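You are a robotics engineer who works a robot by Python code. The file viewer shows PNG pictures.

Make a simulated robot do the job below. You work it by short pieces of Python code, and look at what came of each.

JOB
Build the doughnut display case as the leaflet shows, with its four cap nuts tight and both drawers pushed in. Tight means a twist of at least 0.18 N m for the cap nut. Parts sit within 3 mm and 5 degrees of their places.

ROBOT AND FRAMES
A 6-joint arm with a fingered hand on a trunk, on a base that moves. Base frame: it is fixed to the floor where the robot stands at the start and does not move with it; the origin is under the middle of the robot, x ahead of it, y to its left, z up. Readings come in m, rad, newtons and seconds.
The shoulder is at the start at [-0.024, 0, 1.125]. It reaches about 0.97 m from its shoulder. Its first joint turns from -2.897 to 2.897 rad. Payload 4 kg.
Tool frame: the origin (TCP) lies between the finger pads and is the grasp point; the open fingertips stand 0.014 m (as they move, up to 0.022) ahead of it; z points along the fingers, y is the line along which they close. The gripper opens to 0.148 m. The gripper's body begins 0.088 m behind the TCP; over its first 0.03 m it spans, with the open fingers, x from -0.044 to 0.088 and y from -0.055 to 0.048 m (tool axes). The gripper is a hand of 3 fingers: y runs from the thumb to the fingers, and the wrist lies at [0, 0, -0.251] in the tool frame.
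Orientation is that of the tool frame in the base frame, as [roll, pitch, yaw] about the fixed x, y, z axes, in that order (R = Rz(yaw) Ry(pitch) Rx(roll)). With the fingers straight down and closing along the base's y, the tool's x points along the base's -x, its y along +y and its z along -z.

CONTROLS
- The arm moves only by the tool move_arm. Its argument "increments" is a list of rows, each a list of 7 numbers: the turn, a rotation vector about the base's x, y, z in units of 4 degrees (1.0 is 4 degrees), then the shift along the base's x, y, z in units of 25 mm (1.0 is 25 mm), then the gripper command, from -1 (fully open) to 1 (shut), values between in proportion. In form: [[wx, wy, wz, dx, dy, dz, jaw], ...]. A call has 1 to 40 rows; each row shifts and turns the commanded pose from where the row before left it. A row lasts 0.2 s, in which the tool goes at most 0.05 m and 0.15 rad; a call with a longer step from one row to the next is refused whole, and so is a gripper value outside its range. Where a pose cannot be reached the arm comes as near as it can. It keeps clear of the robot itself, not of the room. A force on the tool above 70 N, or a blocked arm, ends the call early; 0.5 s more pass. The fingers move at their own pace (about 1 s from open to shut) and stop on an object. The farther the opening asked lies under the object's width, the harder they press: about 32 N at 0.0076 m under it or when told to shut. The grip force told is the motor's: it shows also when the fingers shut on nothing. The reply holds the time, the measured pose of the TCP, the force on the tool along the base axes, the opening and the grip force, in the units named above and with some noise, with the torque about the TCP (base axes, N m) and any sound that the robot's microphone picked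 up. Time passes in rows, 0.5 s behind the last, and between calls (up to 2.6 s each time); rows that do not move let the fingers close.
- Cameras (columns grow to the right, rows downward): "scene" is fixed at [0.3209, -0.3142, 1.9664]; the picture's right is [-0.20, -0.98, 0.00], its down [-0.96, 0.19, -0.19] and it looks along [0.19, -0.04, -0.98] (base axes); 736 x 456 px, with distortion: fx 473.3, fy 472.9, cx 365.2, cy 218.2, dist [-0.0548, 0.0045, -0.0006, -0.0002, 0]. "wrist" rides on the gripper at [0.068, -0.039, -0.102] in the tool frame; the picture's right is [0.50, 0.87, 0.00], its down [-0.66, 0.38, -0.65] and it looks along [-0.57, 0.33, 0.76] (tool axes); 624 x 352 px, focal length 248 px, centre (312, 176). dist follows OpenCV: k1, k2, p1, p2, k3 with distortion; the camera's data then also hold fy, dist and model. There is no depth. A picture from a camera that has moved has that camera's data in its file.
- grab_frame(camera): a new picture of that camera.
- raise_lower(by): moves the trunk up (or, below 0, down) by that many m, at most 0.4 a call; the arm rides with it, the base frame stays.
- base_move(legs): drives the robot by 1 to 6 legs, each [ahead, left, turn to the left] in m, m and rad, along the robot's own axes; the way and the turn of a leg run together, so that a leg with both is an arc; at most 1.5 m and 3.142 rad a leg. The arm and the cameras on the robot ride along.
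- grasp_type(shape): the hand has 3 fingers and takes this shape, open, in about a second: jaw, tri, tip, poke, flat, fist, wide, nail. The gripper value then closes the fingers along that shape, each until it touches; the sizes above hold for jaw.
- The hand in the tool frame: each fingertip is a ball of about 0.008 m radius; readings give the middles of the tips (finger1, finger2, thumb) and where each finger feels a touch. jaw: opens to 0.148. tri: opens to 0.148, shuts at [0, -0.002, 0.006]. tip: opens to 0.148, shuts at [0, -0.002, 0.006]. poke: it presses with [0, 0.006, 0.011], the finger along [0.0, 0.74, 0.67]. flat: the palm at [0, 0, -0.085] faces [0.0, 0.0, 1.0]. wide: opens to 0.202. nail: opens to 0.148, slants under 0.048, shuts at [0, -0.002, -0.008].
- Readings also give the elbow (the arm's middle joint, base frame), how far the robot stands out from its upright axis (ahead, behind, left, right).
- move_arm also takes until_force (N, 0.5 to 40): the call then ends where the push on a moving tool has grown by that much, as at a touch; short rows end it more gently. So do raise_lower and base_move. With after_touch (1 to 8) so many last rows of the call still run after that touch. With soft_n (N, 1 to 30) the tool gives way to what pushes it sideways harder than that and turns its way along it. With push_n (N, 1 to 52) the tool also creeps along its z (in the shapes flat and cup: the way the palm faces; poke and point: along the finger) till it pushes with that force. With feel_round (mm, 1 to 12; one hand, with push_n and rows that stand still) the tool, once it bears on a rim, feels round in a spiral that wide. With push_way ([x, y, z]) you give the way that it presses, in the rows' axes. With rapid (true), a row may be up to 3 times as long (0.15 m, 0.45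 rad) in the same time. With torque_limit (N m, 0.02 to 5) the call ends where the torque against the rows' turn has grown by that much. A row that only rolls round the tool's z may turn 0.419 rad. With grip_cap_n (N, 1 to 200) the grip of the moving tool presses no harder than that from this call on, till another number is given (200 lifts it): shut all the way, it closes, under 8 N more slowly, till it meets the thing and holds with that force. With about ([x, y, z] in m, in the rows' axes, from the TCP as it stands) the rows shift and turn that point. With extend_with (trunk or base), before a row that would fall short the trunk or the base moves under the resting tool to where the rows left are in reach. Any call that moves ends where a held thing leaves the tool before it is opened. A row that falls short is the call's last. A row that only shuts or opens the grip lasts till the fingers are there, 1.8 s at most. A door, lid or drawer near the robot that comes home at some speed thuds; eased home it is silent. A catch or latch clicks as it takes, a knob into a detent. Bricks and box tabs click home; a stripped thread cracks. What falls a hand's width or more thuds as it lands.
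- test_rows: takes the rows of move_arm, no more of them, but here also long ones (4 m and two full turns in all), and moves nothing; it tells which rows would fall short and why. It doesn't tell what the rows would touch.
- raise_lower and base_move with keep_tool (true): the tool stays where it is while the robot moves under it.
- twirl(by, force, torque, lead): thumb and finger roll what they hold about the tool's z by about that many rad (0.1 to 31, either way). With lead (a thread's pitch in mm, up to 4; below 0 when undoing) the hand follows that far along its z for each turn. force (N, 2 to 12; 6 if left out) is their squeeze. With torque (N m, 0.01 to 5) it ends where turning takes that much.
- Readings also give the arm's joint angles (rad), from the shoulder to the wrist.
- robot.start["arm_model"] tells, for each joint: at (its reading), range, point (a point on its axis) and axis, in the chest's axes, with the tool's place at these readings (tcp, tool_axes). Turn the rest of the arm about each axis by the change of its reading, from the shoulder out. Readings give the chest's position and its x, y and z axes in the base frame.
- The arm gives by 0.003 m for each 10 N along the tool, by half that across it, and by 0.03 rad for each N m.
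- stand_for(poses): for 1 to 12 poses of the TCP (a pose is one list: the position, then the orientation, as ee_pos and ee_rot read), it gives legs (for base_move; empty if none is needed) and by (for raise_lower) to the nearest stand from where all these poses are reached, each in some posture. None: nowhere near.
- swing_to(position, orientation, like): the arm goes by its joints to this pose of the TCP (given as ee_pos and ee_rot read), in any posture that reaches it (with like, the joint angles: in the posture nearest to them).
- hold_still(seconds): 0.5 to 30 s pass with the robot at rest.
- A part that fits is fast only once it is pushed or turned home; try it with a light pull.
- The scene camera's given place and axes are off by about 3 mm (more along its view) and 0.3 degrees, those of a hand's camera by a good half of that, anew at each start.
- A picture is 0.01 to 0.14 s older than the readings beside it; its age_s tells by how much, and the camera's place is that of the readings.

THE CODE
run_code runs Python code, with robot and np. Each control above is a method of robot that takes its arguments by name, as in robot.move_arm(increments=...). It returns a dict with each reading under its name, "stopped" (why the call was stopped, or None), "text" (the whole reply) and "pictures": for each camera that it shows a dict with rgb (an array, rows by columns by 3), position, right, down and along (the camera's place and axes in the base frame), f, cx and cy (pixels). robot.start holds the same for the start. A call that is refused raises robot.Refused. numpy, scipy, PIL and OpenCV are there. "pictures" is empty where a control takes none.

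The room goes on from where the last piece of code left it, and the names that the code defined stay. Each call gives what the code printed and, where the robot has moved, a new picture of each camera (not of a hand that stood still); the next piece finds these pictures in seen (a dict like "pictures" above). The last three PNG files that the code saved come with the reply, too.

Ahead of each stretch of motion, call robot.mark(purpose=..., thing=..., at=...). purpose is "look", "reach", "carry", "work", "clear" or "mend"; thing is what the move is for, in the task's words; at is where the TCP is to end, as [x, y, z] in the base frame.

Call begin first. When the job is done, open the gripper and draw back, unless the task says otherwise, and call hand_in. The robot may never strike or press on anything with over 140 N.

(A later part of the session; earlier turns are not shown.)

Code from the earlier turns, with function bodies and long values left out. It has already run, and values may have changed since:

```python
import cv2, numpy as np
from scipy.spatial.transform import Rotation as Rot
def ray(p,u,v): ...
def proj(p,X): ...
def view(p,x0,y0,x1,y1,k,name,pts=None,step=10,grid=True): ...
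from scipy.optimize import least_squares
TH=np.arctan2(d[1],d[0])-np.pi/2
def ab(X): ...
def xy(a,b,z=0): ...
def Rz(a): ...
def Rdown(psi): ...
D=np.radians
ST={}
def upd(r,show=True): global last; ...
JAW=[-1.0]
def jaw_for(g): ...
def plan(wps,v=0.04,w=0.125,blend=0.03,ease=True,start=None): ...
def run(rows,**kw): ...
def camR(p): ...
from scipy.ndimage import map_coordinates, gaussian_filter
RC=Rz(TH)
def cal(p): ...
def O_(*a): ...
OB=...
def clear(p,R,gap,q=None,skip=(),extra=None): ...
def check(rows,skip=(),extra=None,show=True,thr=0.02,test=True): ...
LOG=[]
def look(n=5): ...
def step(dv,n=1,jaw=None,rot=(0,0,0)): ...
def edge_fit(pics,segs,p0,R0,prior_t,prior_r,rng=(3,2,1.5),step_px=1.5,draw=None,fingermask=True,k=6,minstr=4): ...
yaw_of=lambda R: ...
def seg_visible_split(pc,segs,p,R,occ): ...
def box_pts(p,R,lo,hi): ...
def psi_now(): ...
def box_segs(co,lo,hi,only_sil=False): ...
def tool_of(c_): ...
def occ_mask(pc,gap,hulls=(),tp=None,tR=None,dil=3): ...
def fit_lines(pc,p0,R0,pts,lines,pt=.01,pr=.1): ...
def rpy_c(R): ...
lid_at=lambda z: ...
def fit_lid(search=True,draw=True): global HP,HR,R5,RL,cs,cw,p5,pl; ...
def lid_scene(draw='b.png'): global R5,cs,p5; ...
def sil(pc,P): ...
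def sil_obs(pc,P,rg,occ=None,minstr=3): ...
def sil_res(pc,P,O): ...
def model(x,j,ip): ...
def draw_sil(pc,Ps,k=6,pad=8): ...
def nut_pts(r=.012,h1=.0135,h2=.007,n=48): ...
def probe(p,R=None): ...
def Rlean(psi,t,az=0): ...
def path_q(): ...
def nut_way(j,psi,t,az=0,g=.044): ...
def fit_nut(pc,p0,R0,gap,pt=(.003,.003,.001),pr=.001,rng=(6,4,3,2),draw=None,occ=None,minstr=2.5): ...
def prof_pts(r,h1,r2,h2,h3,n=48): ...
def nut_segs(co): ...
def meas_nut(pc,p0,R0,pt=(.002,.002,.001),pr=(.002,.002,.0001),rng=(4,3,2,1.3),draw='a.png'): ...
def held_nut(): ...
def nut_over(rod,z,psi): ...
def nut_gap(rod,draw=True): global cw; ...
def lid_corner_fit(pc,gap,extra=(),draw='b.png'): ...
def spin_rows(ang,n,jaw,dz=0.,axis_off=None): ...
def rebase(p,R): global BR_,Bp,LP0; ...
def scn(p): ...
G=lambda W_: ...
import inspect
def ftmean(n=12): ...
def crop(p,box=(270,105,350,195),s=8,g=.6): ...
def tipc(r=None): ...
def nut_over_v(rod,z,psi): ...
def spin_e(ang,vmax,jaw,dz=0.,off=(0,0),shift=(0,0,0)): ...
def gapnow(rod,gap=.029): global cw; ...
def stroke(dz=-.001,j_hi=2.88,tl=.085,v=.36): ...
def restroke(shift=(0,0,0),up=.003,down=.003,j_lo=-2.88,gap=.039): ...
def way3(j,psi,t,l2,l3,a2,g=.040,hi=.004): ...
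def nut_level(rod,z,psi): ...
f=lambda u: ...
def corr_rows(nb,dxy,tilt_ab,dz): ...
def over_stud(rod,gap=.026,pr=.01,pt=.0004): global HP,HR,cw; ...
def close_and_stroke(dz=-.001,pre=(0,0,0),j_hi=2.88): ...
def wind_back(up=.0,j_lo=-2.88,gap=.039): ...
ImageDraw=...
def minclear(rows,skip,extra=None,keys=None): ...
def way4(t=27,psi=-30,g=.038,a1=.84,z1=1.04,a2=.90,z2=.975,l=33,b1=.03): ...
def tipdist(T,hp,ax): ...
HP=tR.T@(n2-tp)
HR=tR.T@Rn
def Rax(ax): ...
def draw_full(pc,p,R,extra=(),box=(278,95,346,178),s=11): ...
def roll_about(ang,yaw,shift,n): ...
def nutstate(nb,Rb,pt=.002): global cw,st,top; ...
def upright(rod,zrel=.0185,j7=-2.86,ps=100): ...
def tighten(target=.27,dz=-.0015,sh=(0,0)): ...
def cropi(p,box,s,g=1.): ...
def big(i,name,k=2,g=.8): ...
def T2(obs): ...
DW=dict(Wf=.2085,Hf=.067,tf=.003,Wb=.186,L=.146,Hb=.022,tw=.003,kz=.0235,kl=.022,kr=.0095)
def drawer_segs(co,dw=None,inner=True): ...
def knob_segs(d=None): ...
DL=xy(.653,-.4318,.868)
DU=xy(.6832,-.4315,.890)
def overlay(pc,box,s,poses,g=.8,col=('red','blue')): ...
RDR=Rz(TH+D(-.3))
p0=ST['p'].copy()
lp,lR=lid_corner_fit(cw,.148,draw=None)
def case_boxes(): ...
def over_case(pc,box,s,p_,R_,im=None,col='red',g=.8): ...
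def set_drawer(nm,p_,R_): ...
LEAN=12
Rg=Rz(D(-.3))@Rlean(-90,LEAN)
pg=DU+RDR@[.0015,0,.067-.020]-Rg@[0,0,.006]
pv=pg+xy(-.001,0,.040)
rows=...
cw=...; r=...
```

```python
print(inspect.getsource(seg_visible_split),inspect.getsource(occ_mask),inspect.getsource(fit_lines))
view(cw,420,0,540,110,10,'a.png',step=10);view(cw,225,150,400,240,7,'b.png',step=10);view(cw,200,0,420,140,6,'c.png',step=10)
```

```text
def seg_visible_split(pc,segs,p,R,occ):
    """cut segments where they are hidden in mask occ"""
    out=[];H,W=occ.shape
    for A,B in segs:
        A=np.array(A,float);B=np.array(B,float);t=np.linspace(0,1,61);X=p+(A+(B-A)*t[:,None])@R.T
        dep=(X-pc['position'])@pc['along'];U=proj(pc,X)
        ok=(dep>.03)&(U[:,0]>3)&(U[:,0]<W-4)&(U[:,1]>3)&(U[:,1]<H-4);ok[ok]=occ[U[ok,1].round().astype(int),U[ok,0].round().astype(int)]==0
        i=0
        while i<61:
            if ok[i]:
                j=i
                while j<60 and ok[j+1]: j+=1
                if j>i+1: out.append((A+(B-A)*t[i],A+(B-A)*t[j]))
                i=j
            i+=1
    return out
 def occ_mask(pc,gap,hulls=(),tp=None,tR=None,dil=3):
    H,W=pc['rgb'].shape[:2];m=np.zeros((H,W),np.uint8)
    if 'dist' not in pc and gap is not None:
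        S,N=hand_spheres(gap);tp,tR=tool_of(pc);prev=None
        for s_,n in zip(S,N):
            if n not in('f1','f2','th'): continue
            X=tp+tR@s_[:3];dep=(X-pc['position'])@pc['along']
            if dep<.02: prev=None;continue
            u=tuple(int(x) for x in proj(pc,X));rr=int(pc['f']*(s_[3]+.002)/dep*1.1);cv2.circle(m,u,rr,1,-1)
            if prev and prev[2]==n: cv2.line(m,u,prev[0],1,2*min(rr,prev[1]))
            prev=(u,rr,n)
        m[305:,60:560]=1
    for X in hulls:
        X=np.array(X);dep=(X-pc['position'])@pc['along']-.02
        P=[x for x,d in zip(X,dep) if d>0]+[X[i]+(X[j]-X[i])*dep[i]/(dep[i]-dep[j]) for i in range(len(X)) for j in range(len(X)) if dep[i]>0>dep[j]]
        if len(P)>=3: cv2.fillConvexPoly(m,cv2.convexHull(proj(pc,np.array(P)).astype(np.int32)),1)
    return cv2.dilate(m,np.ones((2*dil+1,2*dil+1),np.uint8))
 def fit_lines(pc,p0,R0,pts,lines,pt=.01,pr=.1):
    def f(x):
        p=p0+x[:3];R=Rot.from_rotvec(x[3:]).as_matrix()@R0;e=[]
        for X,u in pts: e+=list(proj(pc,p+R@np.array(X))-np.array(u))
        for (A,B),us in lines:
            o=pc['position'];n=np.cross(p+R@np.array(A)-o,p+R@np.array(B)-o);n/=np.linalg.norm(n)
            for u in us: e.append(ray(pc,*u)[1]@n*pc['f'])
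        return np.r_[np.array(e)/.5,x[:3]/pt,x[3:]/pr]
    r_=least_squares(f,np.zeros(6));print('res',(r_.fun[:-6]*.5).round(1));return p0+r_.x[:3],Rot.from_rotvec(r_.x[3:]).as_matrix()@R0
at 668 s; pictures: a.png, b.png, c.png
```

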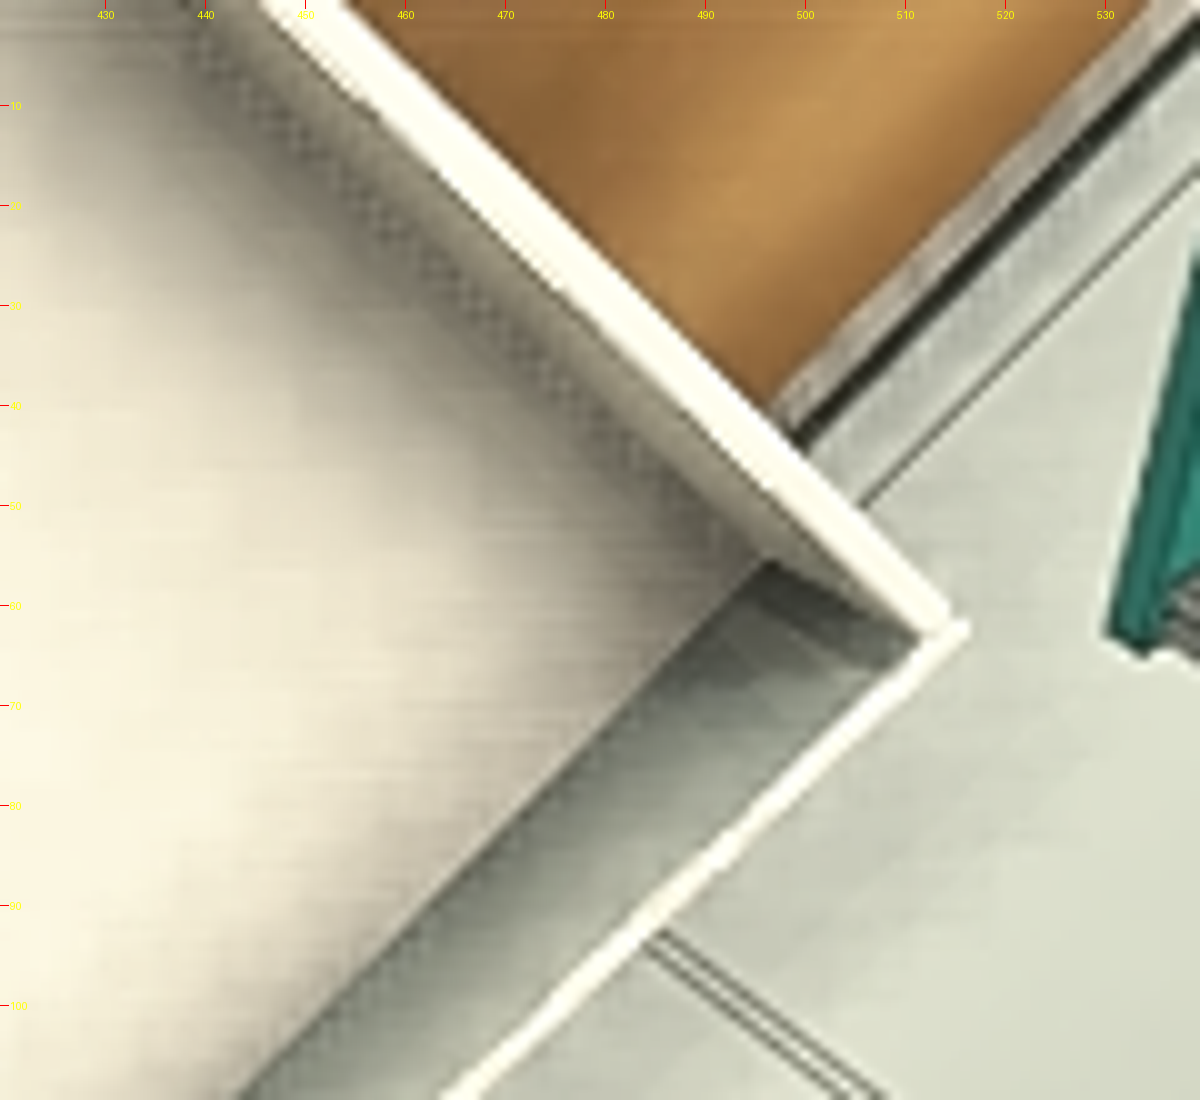

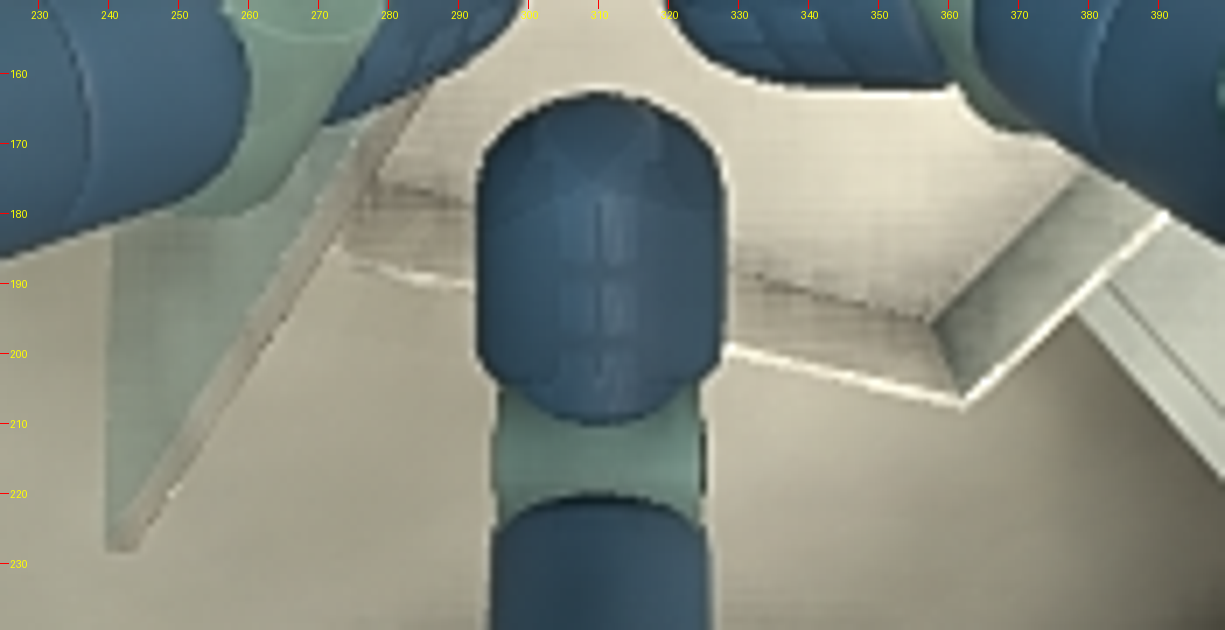

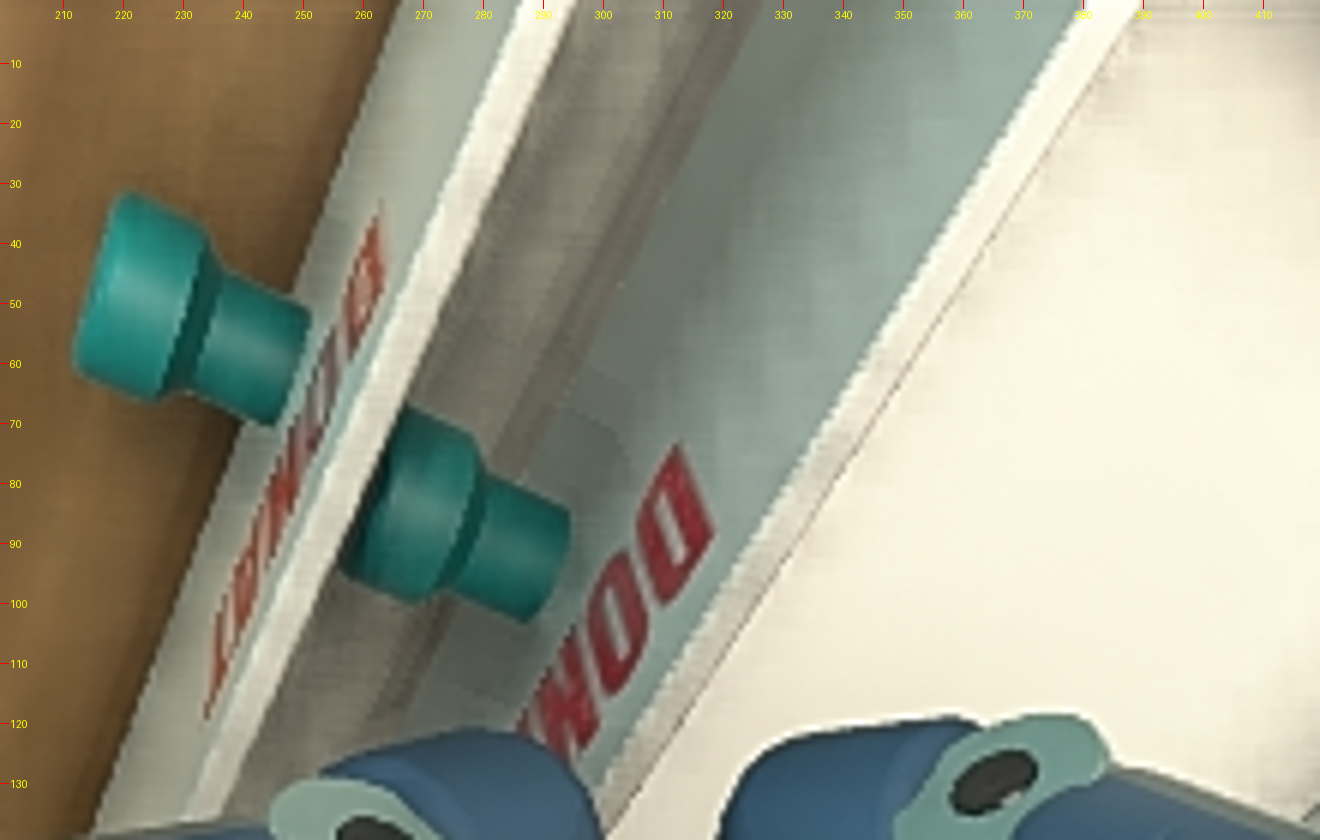

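```python
NOW=len(LOG)-1
h=lambda x,y:(x/2-.5,y/2-.5)
# (picture, drawer, point function, pixel)
PT=dict(br=lambda d:(0,-d['Wf']/2,0),bl=lambda d:(0,d['Wf']/2,0),tr=lambda d:(0,-d['Wf']/2,d['Hf']),tl=lambda d:(0,d['Wf']/2,d['Hf']),trb=lambda d:(d['tf'],-d['Wf']/2,d['Hf']),tlb=lambda d:(d['tf'],d['Wf']/2,d['Hf']),
 kl=lambda d:(d['L'],d['Wb']/2,d['Hb']),kr=lambda d:(d['L'],-d['Wb']/2,d['Hb']),kli=lambda d:(d['L']-d['tw'],d['Wb']/2-d['tw'],d['Hb']),klf=lambda d:(d['L']-d['tw'],d['Wb']/2-d['tw'],d['tw']),krf=lambda d:(d['L']-d['tw'],-d['Wb']/2+d['tw'],d['tw']),
 fl=lambda d:(d['tf'],d['Wb']/2,d['Hb']),fr=lambda d:(d['tf'],-d['Wb']/2,d['Hb']),fli=lambda d:(d['tf'],d['Wb']/2-d['tw'],d['Hb']),kn=lambda d:(-d['kl'],0,d['kz']))
obsP=[(NOW,1,'kl',(516.3,62.0)),(NOW,1,'kli',(511.6,63.2)),(NOW,1,'klf',(496.7,55.7)),(NOW,1,'kr',(362.1,208.1)),(NOW,1,'krf',(357.5,195.9)),(NOW,1,'tr',(239.8,228.2)),(NOW,1,'trb',(244.1,228.5)),(NOW,0,'kn',(215.5,46)),
 (12,0,'br',h(243,214)),(63,0,'br',h(106,332)),(55,0,'br',h(710,482)),(2,0,'br',h(648,287)),(12,0,'bl',h(706,406)),(8,0,'bl',h(818,184)),(63,0,'bl',h(563,445)),(55,0,'bl',h(1069,168)),
 (12,0,'tr',h(103,324)),(8,0,'tr',h(451,568)),(55,0,'tr',h(728,595)),(12,0,'tl',h(722,526)),(63,0,'tl',h(551,564)),(12,1,'tr',h(50,453)),(8,1,'tr',h(498,639)),(55,1,'tr',h(787,659)),(2,1,'tr',h(697,467)),(12,1,'tl',h(686,609)),(63,1,'tl',h(527,640)),
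 (8,1,'kl',(210+1230/4-.5,80+678/4-.5)),(8,1,'kr',(210+583/4-.5,80+917/4-.5)),(2,1,'kl',(310+1166/4-.5,30+690/4-.5)),(2,1,'kr',(310+386/4-.5,30+921/4-.5)),(2,1,'klf',(310+1097/4-.5,30+633/4-.5)),(2,1,'krf',(310+376/4-.5,30+866/4-.5)),(8,1,'krf',(210+572/4-.5,80+857/4-.5)),(2,0,'kn',h(866,146))]
obsL=[(NOW,1,'fl','kl',[(454.3,-.5),(495,39.8)]),(NOW,1,'fli','kli',[(445.5,-.5),(495.5,47.7)]),(NOW,1,'fr','kr',[(328.1,200.2)]),(NOW,1,'tl','tr',[(379.2,-.5),(299.5,131.2)]),(NOW,1,'tlb','trb',[(389.5,-.5),(301.5,136.5)]),
 (NOW,0,'tl','tr',[(286.2,-.5),(229.8,136.2)]),(NOW,0,'tlb','trb',[(295.8,-.5),(236.5,135.3)]),(NOW,0,'bl','br',[(266.7,-.5),(214.8,138.3)])]
pics=[NOW,2,8,12,55,63];PC={i:cal(LOG[i]) for i in pics};names=['Wf','Hf','tf','Wb','L','Hb','tw','kl','kz']
def unpack(x):
    d=dict(DW);d.update({k:DW[k]+x[i] for i,k in enumerate(names)});o=len(names)
    poses=[(DL+xy(x[o],x[o+1],x[o+6]),Rz(TH+x[o+2])),(np.r_[DU[:2],DL[2]+d['Hb']+x[o+6]]+xy(x[o+3],x[o+4],0),Rz(TH+x[o+5]))]
    return d,poses,x[o+7:].reshape(-1,6)
def resid(x):
    d,poses,cs=unpack(x);e=[];cam={}
    for i,c_ in zip(pics,cs):
        q_=dict(PC[i]);q_['position']=q_['position']+c_[:3];q_['right'],q_['down'],q_['along']=(Rot.from_rotvec(c_[3:]).as_matrix()@camR(PC[i])).T;cam[i]=q_
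    for i,j,k,u_ in obsP: e+=list((proj(cam[i],poses[j][0]+poses[j][1]@PT[k](d))-u_)/(.4 if i==NOW else .8))
    for i,j,k1,k2,us_ in obsL:
        o=cam[i]['position'];n=np.cross(poses[j][0]+poses[j][1]@PT[k1](d)-o,poses[j][0]+poses[j][1]@PT[k2](d)-o);n/=np.linalg.norm(n);e+=[ray(cam[i],*u_)[1]@n*248/.4 for u_ in us_]
    return np.r_[e,(cs[:,:3]/.0008).ravel(),(cs[:,3:]/.002).ravel(),x[len(names)+6]/.001]
sol=least_squares(resid,np.zeros(len(names)+7+6*len(pics)),loss='soft_l1',x_scale=.001);d_,poses,cs=unpack(sol.x)
print({k:round(v_*1e3,1) for k,v_ in d_.items()});print([(ab(p_),round(yaw_of(R_),2)) for p_,R_ in poses]);print((cs[:,:3]@RC*1e3).round(1));print(np.abs(sol.fun).round(1)[:90])
```

```text
{'Wf': np.float64(208.3), 'Hf': np.float64(65.2), 'tf': np.float64(3.6), 'Wb': np.float64(191.2), 'L': np.float64(145.4), 'Hb': np.float64(21.1), 'tw': np.float64(2.8), 'kz': np.float64(20.9), 'kl': np.float64(21.8), 'kr': 9.5}
[(array([ 0.6518, -0.432 ,  0.8703]), np.float64(0.03)), (array([ 0.6822, -0.4325,  0.8914]), np.float64(0.18))]
[[ 1.3  0.7  0.2]
 [ 0.1 -1.1 -0.3]
 [-0.4  0.  -0.3]
 [-0.2  0.3  0.1]
 [-0.1  0.1 -0.4]
 [ 0.  -0.2  0.1]]
[2.1 0.5 0.8 0.8 2.8 3.9 1.2 0.6 0.2 3.  0.5 1.1 0.4 0.4 0.  0.1 0.2 0.5 0.2 0.5 0.3 0.6 0.5 1.4 0.5 0.9 0.6 0.2 0.8 0.4 0.1 0.2 0.4 0.3 0.3 1.1 0.1
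 0.8 1.8 0.6 0.1 0.1 0.  2.2 0.2 0.1 0.1 1.2 0.3 0.1 0.2 0.8 1.4 0.  0.8 1.2 1.  0.4 0.5 0.5 0.1 0.9 2.1 0.2 0.4 0.3 0.5 1.6 0.  0.2 0.7 0.3 0.8 0.2
 0.9 1.6 0.9 0.  1.8 0.9 0.  0.4 0.1 0.7 0.3 1.8 0.4 0.2 0.3 1.3]
at 668 s; pictures: none, as the robot has not moved
```

```python
DW.update(Wf=.208,Hf=.066,tf=.0035,Wb=.190,L=.145,Hb=.0215,tw=.0028,kl=.022,kz=.0215)
DL=xy(.6518,-.432,.8695);DU=xy(.6822,-.4325,.891);RDL=Rz(TH);RDU=Rz(TH+D(.18));set_drawer('dL',DL,RDL);set_drawer('dU',DU,RDU)
tp,tR=tool_of(cw);tp=tp+cs[0,:3]
Rg=Rz(D(.18))@Rlean(-90,11)
pg=DU+RDU@[.00175,0,DW['Hf']-.018]-Rg@[0,-.004,.005];print(ab(pg),ab(tp))
for g_ in(.018,.026): print(g_,{k:(round(v_[0]*1e3,1),v_[1]) for k,v_ in clear(pg,Rg,g_,None).items() if v_[0]<.02})
pg_cmd=pg+(ST['p']-tp)
robot.mark(purpose='reach',thing='drawer',at=[float(v_) for v_ in pg_cmd])
r=run(plan([(pg_cmd+[0,0,.029],Rg,jaw_for(.028))],v=.008,w=.1));tipc();print(r['fingertips'])
cw=cal(look(6));overlay(cw,(200,60,420,250),6,[(DL,RDL),(DU,RDU)]).save('a.png')
```

```text
[ 0.6869 -0.4325  0.9447] [ 0.6851 -0.4334  0.9823]
0.018 {'dLf': (1.7, 'th'), 'dUf': (2.3, 'th'), 'dUb': (17.4, 'th'), 'dUk': (3.0, 'th')}
0.026 {'dLf': (-1.3, 'th'), 'dUf': (4.7, 'f1'), 'dUb': (19.0, 'th'), 'dUk': (2.3, 'th')}
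t 668.8 stop None | ab [ 0.6855 -0.4324  0.9737] F [-0.3, -0.4, -0.1] T [-0.06, 0.02, -0.01] gap 0.0274 grip 0.1
tips centre [-0.4 -0.4] radius 21.4 z [6.4 5.9 6.2] touch None
[[0.0177, 0.011, 0.0064], [-0.0188, 0.0105, 0.0059], [0.0007, -0.0218, 0.0062]]
cam in tool [ 0.0684 -0.0386 -0.1025] [-0.12 -0.05 -0.03]
at 669 s; pictures: scene, wrist, a.png
```

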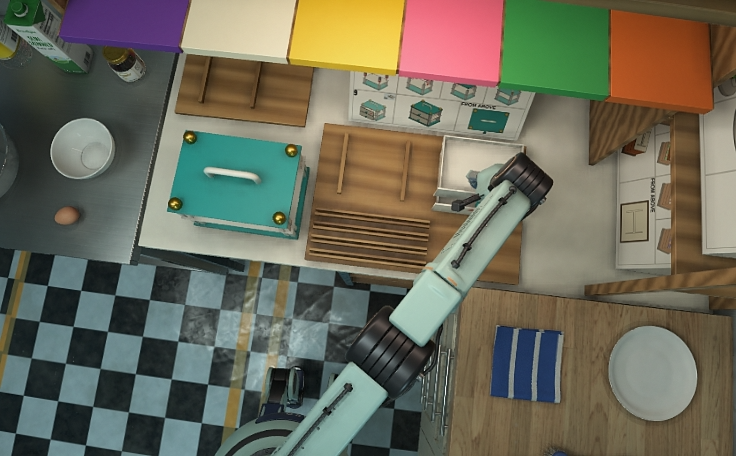

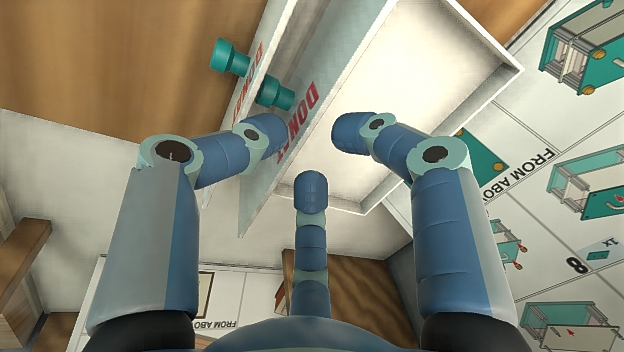

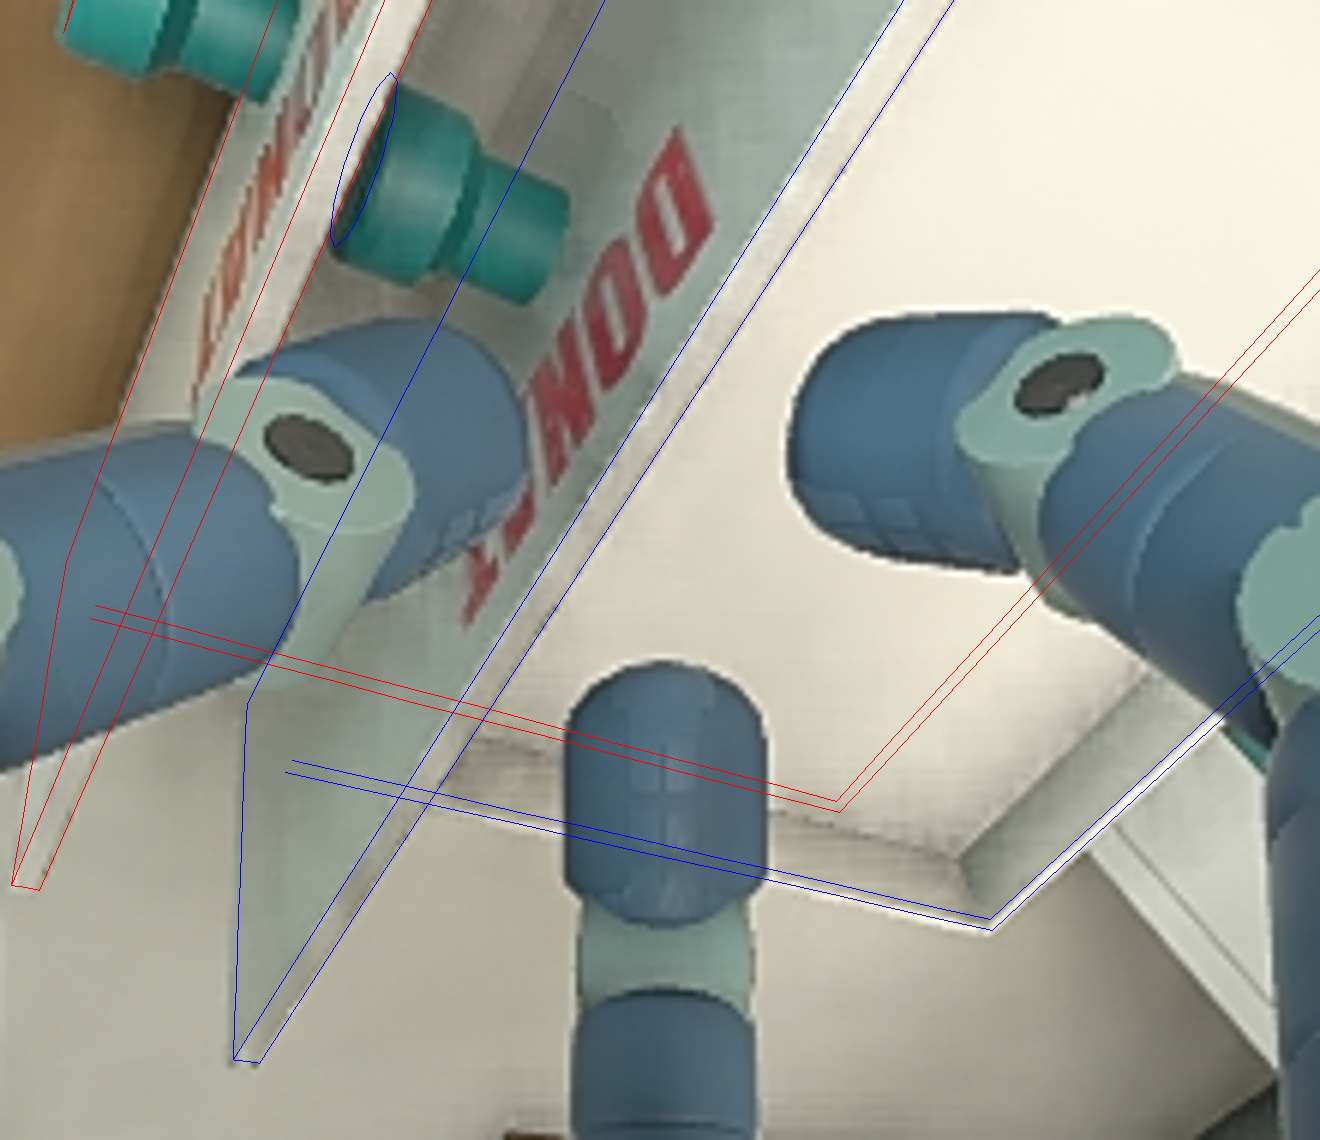

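```python
rows=step([0,0,-.014],3,jaw_for(.028))+step(xy(.0012,0,-.009),2,jaw_for(.024))+step(xy(.0003,0,-.005),2,jaw_for(.021))
r=run(rows,until_force=4);tipc()
r=run(step([0,0,0],1,1.)+step([0,0,0],2,1.),grip_cap_n=200);tipc();print(r['fingertips'],r.get('mean force'))
cw=cal(look(8));overlay(cw,(0,0,624,352),2,[(DL,RDL),(DU,RDU)]).save('a.png')
```

```text
t 670.7 stop None | ab [ 0.6859 -0.431   0.9467] F [-1.0, 0.9, 0.1] T [0.0, -0.03, 0.0] gap 0.0226 grip 0.0
tips centre [ 0.6 -0.5] radius 18.6 z [6.4 5.7 5.1] touch None
t 672.6 stop None | ab [ 0.6859 -0.431   0.9462] F [-0.2, -0.4, -1.4] T [-0.01, 0.05, -0.02] gap 0.0053 grip 32.5
tips centre [-0.5 -3.3] radius 8.3 z [4.8 4.7 3.8] touch [None, None, [0.0002, -0.0064, 0.0049]]
[[0.0049, 0.003, 0.0048], [-0.0054, 0.0034, 0.0047], [-0.001, -0.0115, 0.0038]] [0.18, 0.08, 0.0]
cam in tool [ 0.0668 -0.039  -0.1004] [-0.12  0.04 -0.08]
at 673 s; pictures: scene, wrist, a.png
```

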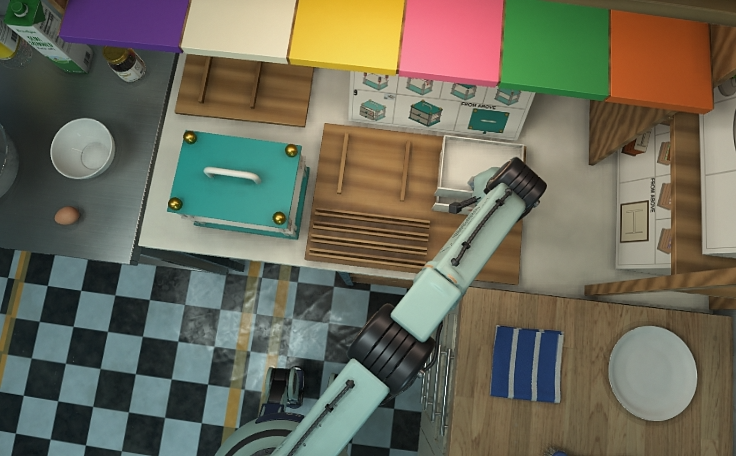

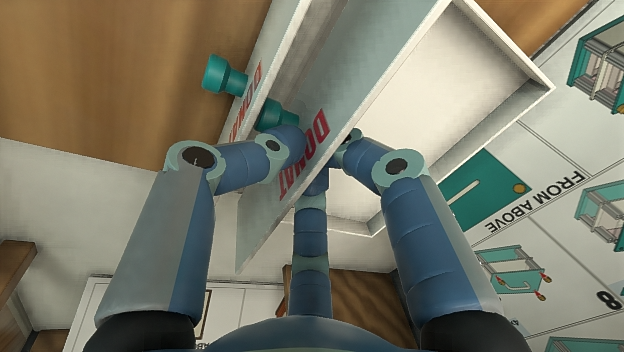

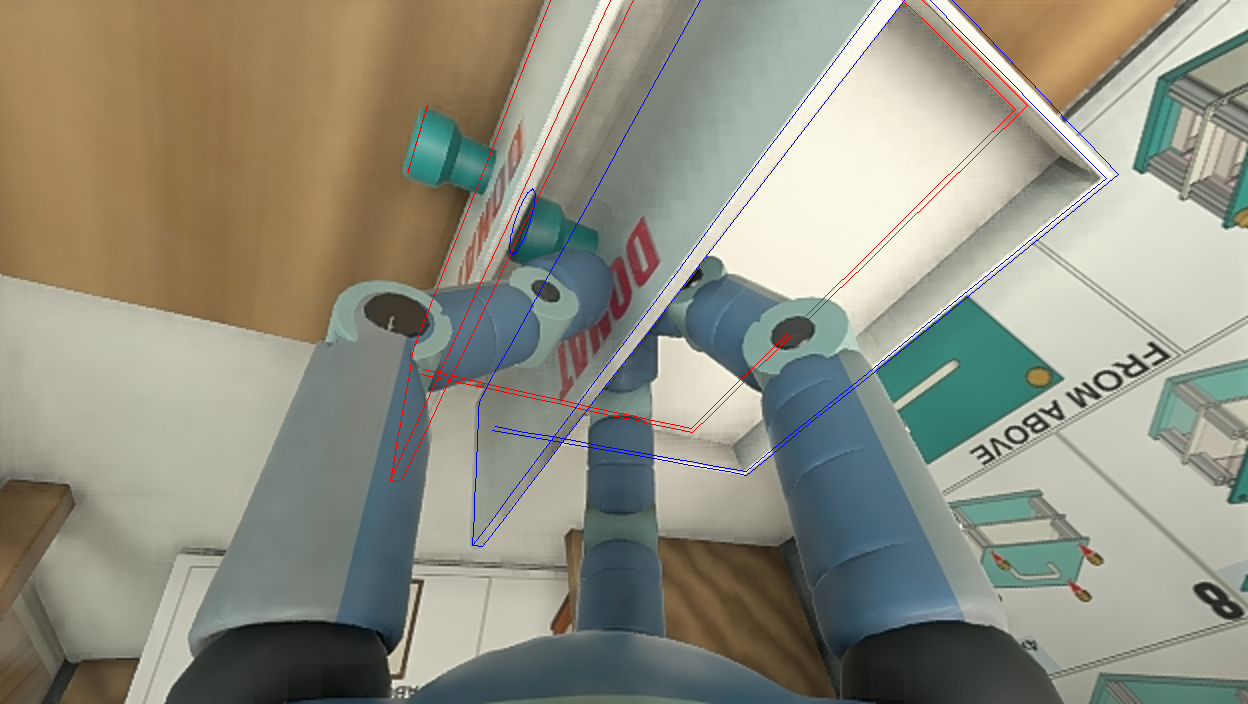

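```python
from scipy.optimize import minimize
def dsegs(pc,p_,R_,gap=0.004,hulls=()):
    co=R_.T@(pc['position']-p_);d=DW
    Sf=box_segs(co,(0,-d['Wf']/2,0),(d['tf'],d['Wf']/2,d['Hf']))
    Sb=drawer_segs(co)[len(Sf):]
    w=d['Wb']/2-d['tw'];l=d['L']-d['tw'];Sb+=[(np.array([l,-w,d['tw']]),np.array([l,w,d['tw']]))]
    kn=box_pts(p_,R_,(-d['kl'],-.01,d['kz']-.01),(0,.01,d['kz']+.01))
    return seg_visible_split(pc,Sf,p_,R_,occ_mask(pc,gap,[kn]+list(hulls),dil=0))+seg_visible_split(pc,Sb,p_,R_,occ_mask(pc,gap,[box_pts(p_,R_,(0,-d['Wf']/2,0),(d['tf'],d['Wf']/2,d['Hf']))]+list(hulls),dil=1))
def fit_drawer(pc,p0,R0,pitches=(0,),pt=.002,pr=.02,gap=.004,hulls=(),draw='a.png',k=2,piv=(.00175,0,.048)):
    g=np.log(pc['rgbf']+20);G=np.sqrt(sum((gaussian_filter(g[...,c],.8,order=o)**2) for c in range(3) for o in((0,1),(1,0))));G=np.minimum(G,.08)
    Gs=[gaussian_filter(G,s_) for s_ in(3,1)];piv=np.array(piv);c0=p0+R0@piv
    def pose(x): R_=R0@Rot.from_rotvec(x[3:]).as_matrix();return c0+x[:3]-R_@piv,R_
    best=None
    for ph in pitches:
        x=np.r_[0,0,0,0,D(ph),0.];S=dsegs(pc,*pose(x),gap,hulls)
        Pm=np.vstack([A+(B-A)*np.linspace(0,1,max(2,int(np.linalg.norm(B-A)/.003)))[:,None] for A,B in S])
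        for Gk in Gs:
            def f(y):
                x_=y*np.r_[[.001]*3,[.01]*3];p_,R_=pose(x_);U=proj(pc,p_+Pm@R_.T)
                return -map_coordinates(Gk,[U[:,1],U[:,0]],order=1,mode='nearest').mean()*100+.05*((x_[:3]/pt)**2).sum()+.05*((x_[[3,5]]/pr)**2).sum()
            o=minimize(f,x/np.r_[[.001]*3,[.01]*3],method='Powell',options=dict(xtol=.03,ftol=1e-4));x=o.x*np.r_[[.001]*3,[.01]*3]
        if best is None or o.fun<best[0]: best=(o.fun,x)
    p_,R_=pose(best[1]);S=dsegs(pc,p_,R_,gap,hulls)
    p_,R_=edge_fit([pc],S,p_,R_,.002,.02,rng=(1.8,1.3),draw=None,fingermask=False,minstr=3)
    if draw:
        im=cropi(pc,(160,0,624,352),3,.9);dr=ImageDraw.Draw(im)
        for A,B in S: dr.line([tuple((proj(pc,p_+R_@X)-[160,0]+.5)*3) for X in(A,B)],fill='red')
        im.save(draw)
    return p_,R_
def held(pitches=(0,),**kw):
    global cw,HP,HR
    cw=cal(look(8));tp,tR=tool_of(cw);p_,R_=fit_drawer(cw,tp+tR@HP,tR@HR,pitches,**kw);HP=tR.T@(p_-tp);HR=tR.T@R_
    print('drawer',ab(p_),'rpy',rpy_c(R_),edge_fit.info,'in tool',(HP*1e3).round(1));return p_,R_
tp,tR=tool_of(cw);p_,R_=fit_drawer(cw,DU,RDU,draw=None);HP=tR.T@(p_-tp);HR=tR.T@R_;print(ab(p_),rpy_c(R_),edge_fit.info,HP)
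robot.mark(purpose='carry',thing='drawer',at=[float(v_) for v_ in xy(.515,.1,.93)])
r=run(step([0,0,.016],3)+step([0,0,0],2),until_force=8);print(r.get('mean force'));tipc()
p_,R_=held((0,3,6))
```

```text
[ 0.6814 -0.4361  0.8912] [0.09 0.31 0.34] (639, 0.24302447499583335) [-0.003  -0.0156  0.0519]
t 673.8 stop None | ab [ 0.6865 -0.4318  0.9604] F [-0.3, -0.8, -2.6] T [0.01, 0.09, -0.02] gap 0.0053 grip 32.2
[0.03, -0.06, -2.3]
tips centre [-1.4 -2.6] radius 7.2 z [4.9 4.7 4.2] touch [None, None, [0.0001, -0.0061, 0.0048]]
cam in tool [ 0.0679 -0.0395 -0.1023] [-0.11  0.08  0.04]
drawer [ 0.6777 -0.4352  0.9073] rpy [ 0.2   5.22 -0.36] (644, 0.2593809896521642) in tool [ -2.6 -19.   51.1]
at 674 s; pictures: scene, wrist, a.png
```

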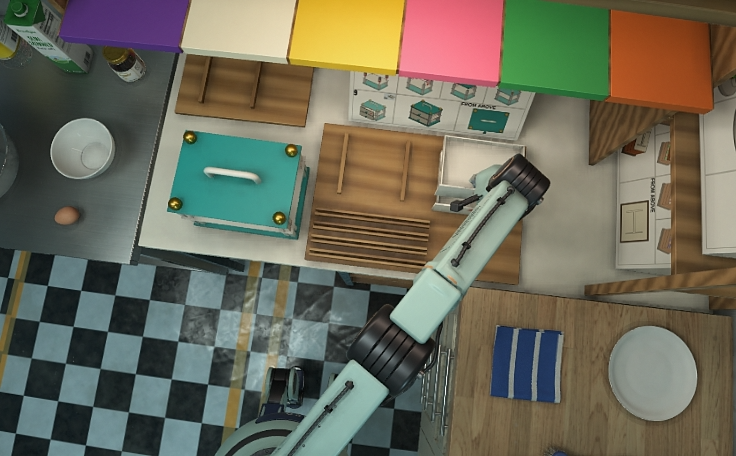

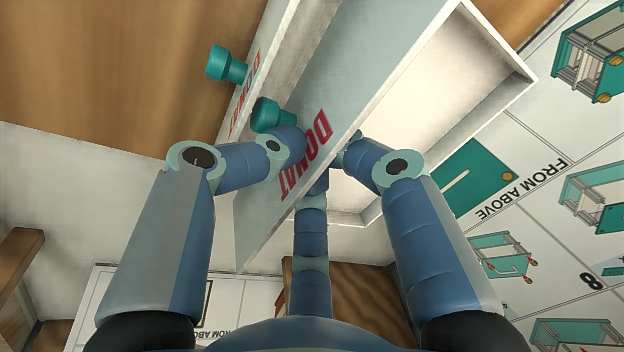

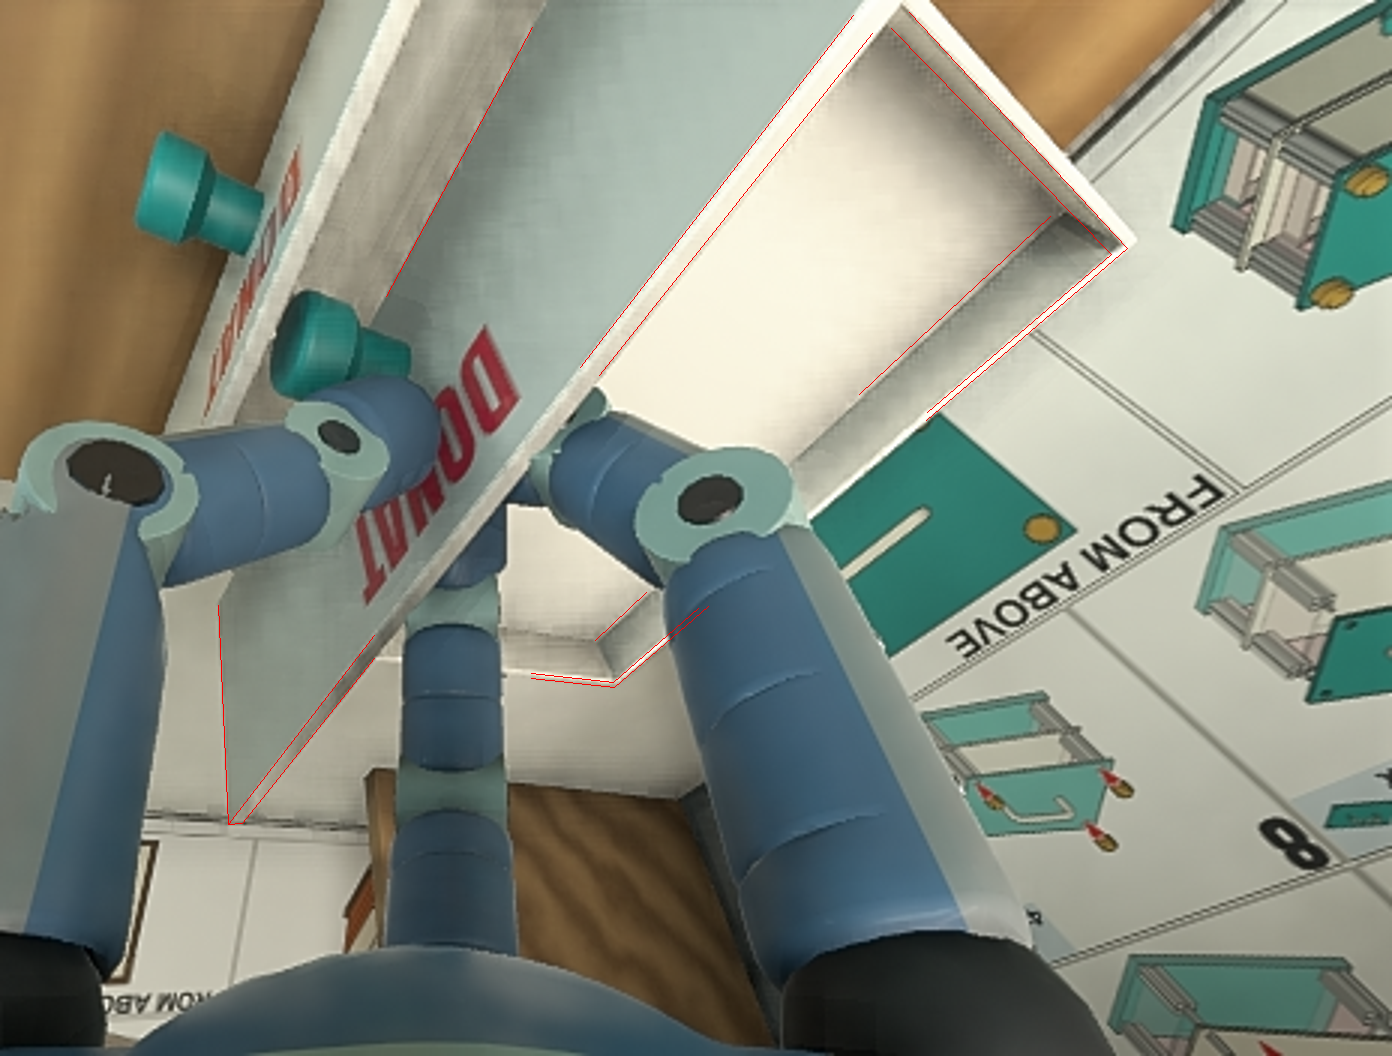

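```python
def dfeat(pc,p_,R_,gap=.004,hulls=(),dw=None):
    d=dw or DW;W2=d['Wf']/2;w=d['Wb']/2-d['tw']/2;l=d['L']-d['tw']/2;hb=d['Hb'];co=R_.T@(pc['position']-p_)
    kn=box_pts(p_,R_,(-d['kl'],-.011,d['kz']-.011),(0,.011,d['kz']+.011));pl=box_pts(p_,R_,(0,-W2,0),(d['tf'],W2,d['Hf']))
    m1=occ_mask(pc,gap,[kn]+list(hulls),dil=1);m2=occ_mask(pc,gap,[pl]+list(hulls),dil=2);F=[]
    def add(A,B,hv,m):
        for a_,b_ in seg_visible_split(pc,[(A,B)],p_,R_,m): F.append((a_,b_,None if hv is None else np.array(hv,float)))
    add((0,-W2,d['Hf']),(0,W2,d['Hf']),None,m1);add((0,-W2,0),(0,W2,0),None,m1);add((0,-W2,0),(0,-W2,d['Hf']),None,m1);add((0,W2,0),(0,W2,d['Hf']),None,m1)
    add((d['tf'],w,hb),(l,w,hb),(0,d['tw']/2,0),m2);add((d['tf'],-w,hb),(l,-w,hb),(0,d['tw']/2,0),m2);add((l,-w,hb),(l,w,hb),(d['tw']/2,0,0),m2)
    return F
def feat_obs(pc,F,p_,R_,rg,minstr=2.5):
    g=pc['rgbf'];L_=g.mean(2);O=[];H,Wd=L_.shape
    for fi,(A,B,hv) in enumerate(F):
        ua,ub=proj(pc,[p_+R_@A,p_+R_@B]);Ln=np.linalg.norm(ub-ua)
        if Ln<4: continue
        tt=(ub-ua)/Ln;n=np.array([-tt[1],tt[0]]);m=max(1,min(40,int(Ln/3)))
        for t in(np.arange(m)+.5)/m:
            X=A+(B-A)*t;u_=proj(pc,p_+R_@X)
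            if not(6<u_[0]<Wd-7 and 6<u_[1]<H-7): continue
            hw=0 if hv is None else max(.8,abs((proj(pc,p_+R_@(X+hv))-u_)@n));ds=np.arange(-rg-hw-1.5,rg+hw+1.51,.25)
            I=np.mean([np.stack([map_coordinates(g[...,c],[u_[1]+ds*n[1]+o*tt[1],u_[0]+ds*n[0]+o*tt[0]],order=1,mode='nearest') for c in range(3)],1) for o in(-1,0,1)],0)
            dd=np.arange(-rg,rg+.01,.1)
            if hv is None: gr=gaussian_filter(np.linalg.norm(np.gradient(I,axis=0),axis=1),1.5)*4;sc=np.interp(dd,ds,gr)
            else:
                gr=gaussian_filter(np.gradient(I.mean(1)),1.5)*7;a_=np.maximum(np.interp(dd-hw,ds,gr),0);b_=np.maximum(-np.interp(dd+hw,ds,gr),0);sc=2*np.sqrt(a_*b_)
            i=np.argmax(sc*np.exp(-.5*(dd/(rg*1.5))**2))
            while 0<i<len(dd)-1 and(sc[i+1]>sc[i] or sc[i-1]>sc[i]): i+=1 if sc[i+1]>sc[i] else -1
            if sc[i]<minstr or i in(0,len(dd)-1): continue
            O.append((X,n,u_+n*dd[i],min(1,sc[i]/15)**.5,fi))
    return O
def feat_fit(pc,F,p0,R0,pt,pr,rng=(5,3,2,1.5),piv=(0,0,0)):
    x=np.zeros(6);piv=np.array(piv,float);prior=np.r_[np.broadcast_to(pt,3),np.broadcast_to(pr,3)];c0=p0+R0@piv
    def pose(x): R_=R0@Rot.from_rotvec(x[3:]).as_matrix();return c0+R0@x[:3]-R_@piv,R_
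    for rg in rng:
        O=feat_obs(pc,F,*pose(x),rg);XX,NN,UU,WW,FI=[np.array([o[k] for o in O]) for k in range(5)];n=len(O)
        def f(x): p_,R_=pose(x);return np.r_[((proj(pc,p_+XX@R_.T)-UU)*NN).sum(1)*WW/.5,x/prior]
        r_=least_squares(f,x,loss=lambda z:np.where(np.arange(len(z))<n,[np.log1p(z),1/(1+z),-1/(1+z)**2],[z,np.ones_like(z),np.zeros_like(z)]),x_scale=np.r_[[.001]*3,[.01]*3]);x=r_.x
    feat_fit.info=(n,round(float(np.median(np.abs(r_.fun[:n]))*.5),2),[(int((FI==i).sum()),round(float(np.median(r_.fun[:n][FI==i]/WW[FI==i]))*.5,1)) for i in np.unique(FI)])
    return pose(x)
def draw_feat(im,pc,F,p_,R_,box,s,col='red'):
    dr=ImageDraw.Draw(im)
    for A,B,hv in F: dr.line([tuple((proj(pc,p_+R_@X)-box[:2]+.5)*s) for X in(A,B)],fill=col)
    return im
def fit_drawer(pc,p0,R0,pt=.002,pr=.03,gap=.004,hulls=(),draw='a.png',rng=(6,4,2.5,1.5)):
    F=dfeat(pc,p0,R0,gap,hulls);p_,R_=feat_fit(pc,F,p0,R0,pt,pr,rng,(.00175,0,.048));F=dfeat(pc,p_,R_,gap,hulls);p_,R_=feat_fit(pc,F,p_,R_,pt,pr,(2,1.5),(.00175,0,.048))
    if draw: draw_feat(cropi(pc,(160,0,624,352),3,.9),pc,F,p_,R_,(160,0),3).save(draw)
    return p_,R_
def held(**kw):
    global cw,HP,HR
    cw=cal(look(8));tp,tR=tool_of(cw);p_,R_=fit_drawer(cw,tp+tR@HP,tR@HR,**kw);HP=tR.T@(p_-tp);HR=tR.T@R_
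    print('drawer',ab(p_),'rpy',rpy_c(R_),feat_fit.info,'in tool',(HP*1e3).round(1));return p_,R_
p1,R1=fit_drawer(cal(LOG[-2]),DU,RDU,draw=None);print(ab(p1),rpy_c(R1),feat_fit.info)
p1,R1=fit_drawer(cal(LOG[-3]),DU,RDU,gap=.027,draw=None);print(ab(p1),rpy_c(R1),feat_fit.info)
HP=HP+[.003,0,0];p_,R_=held()
```

```text
[ 0.6811 -0.433   0.8916] [-0.23  0.31  0.09] (207, 0.09, [(24, -0.3), (40, 0.0), (32, 0.0), (24, -0.0), (38, 0.0), (11, -0.0), (6, 0.3), (32, 0.0)])
[ 0.6815 -0.4326  0.8921] [-0.14 -0.06  0.03] (191, 0.19, [(31, -0.2), (40, 0.0), (24, -0.1), (16, 0.0), (30, -0.0), (3, -0.1), (10, -0.0), (10, 0.1), (27, -0.0)])
cam in tool [ 0.0679 -0.0395 -0.1023] [-0.11  0.08  0.04]
drawer [ 0.6774 -0.4321  0.9076] rpy [-0.1   5.21 -0.64] (197, 0.19, [(25, -0.5), (40, -0.0), (30, -0.2), (23, -0.3), (33, 0.0), (9, 0.2), (8, 0.5), (29, -0.0)]) in tool [  0.5 -19.3  50.7]
at 674 s; pictures: a.png
```

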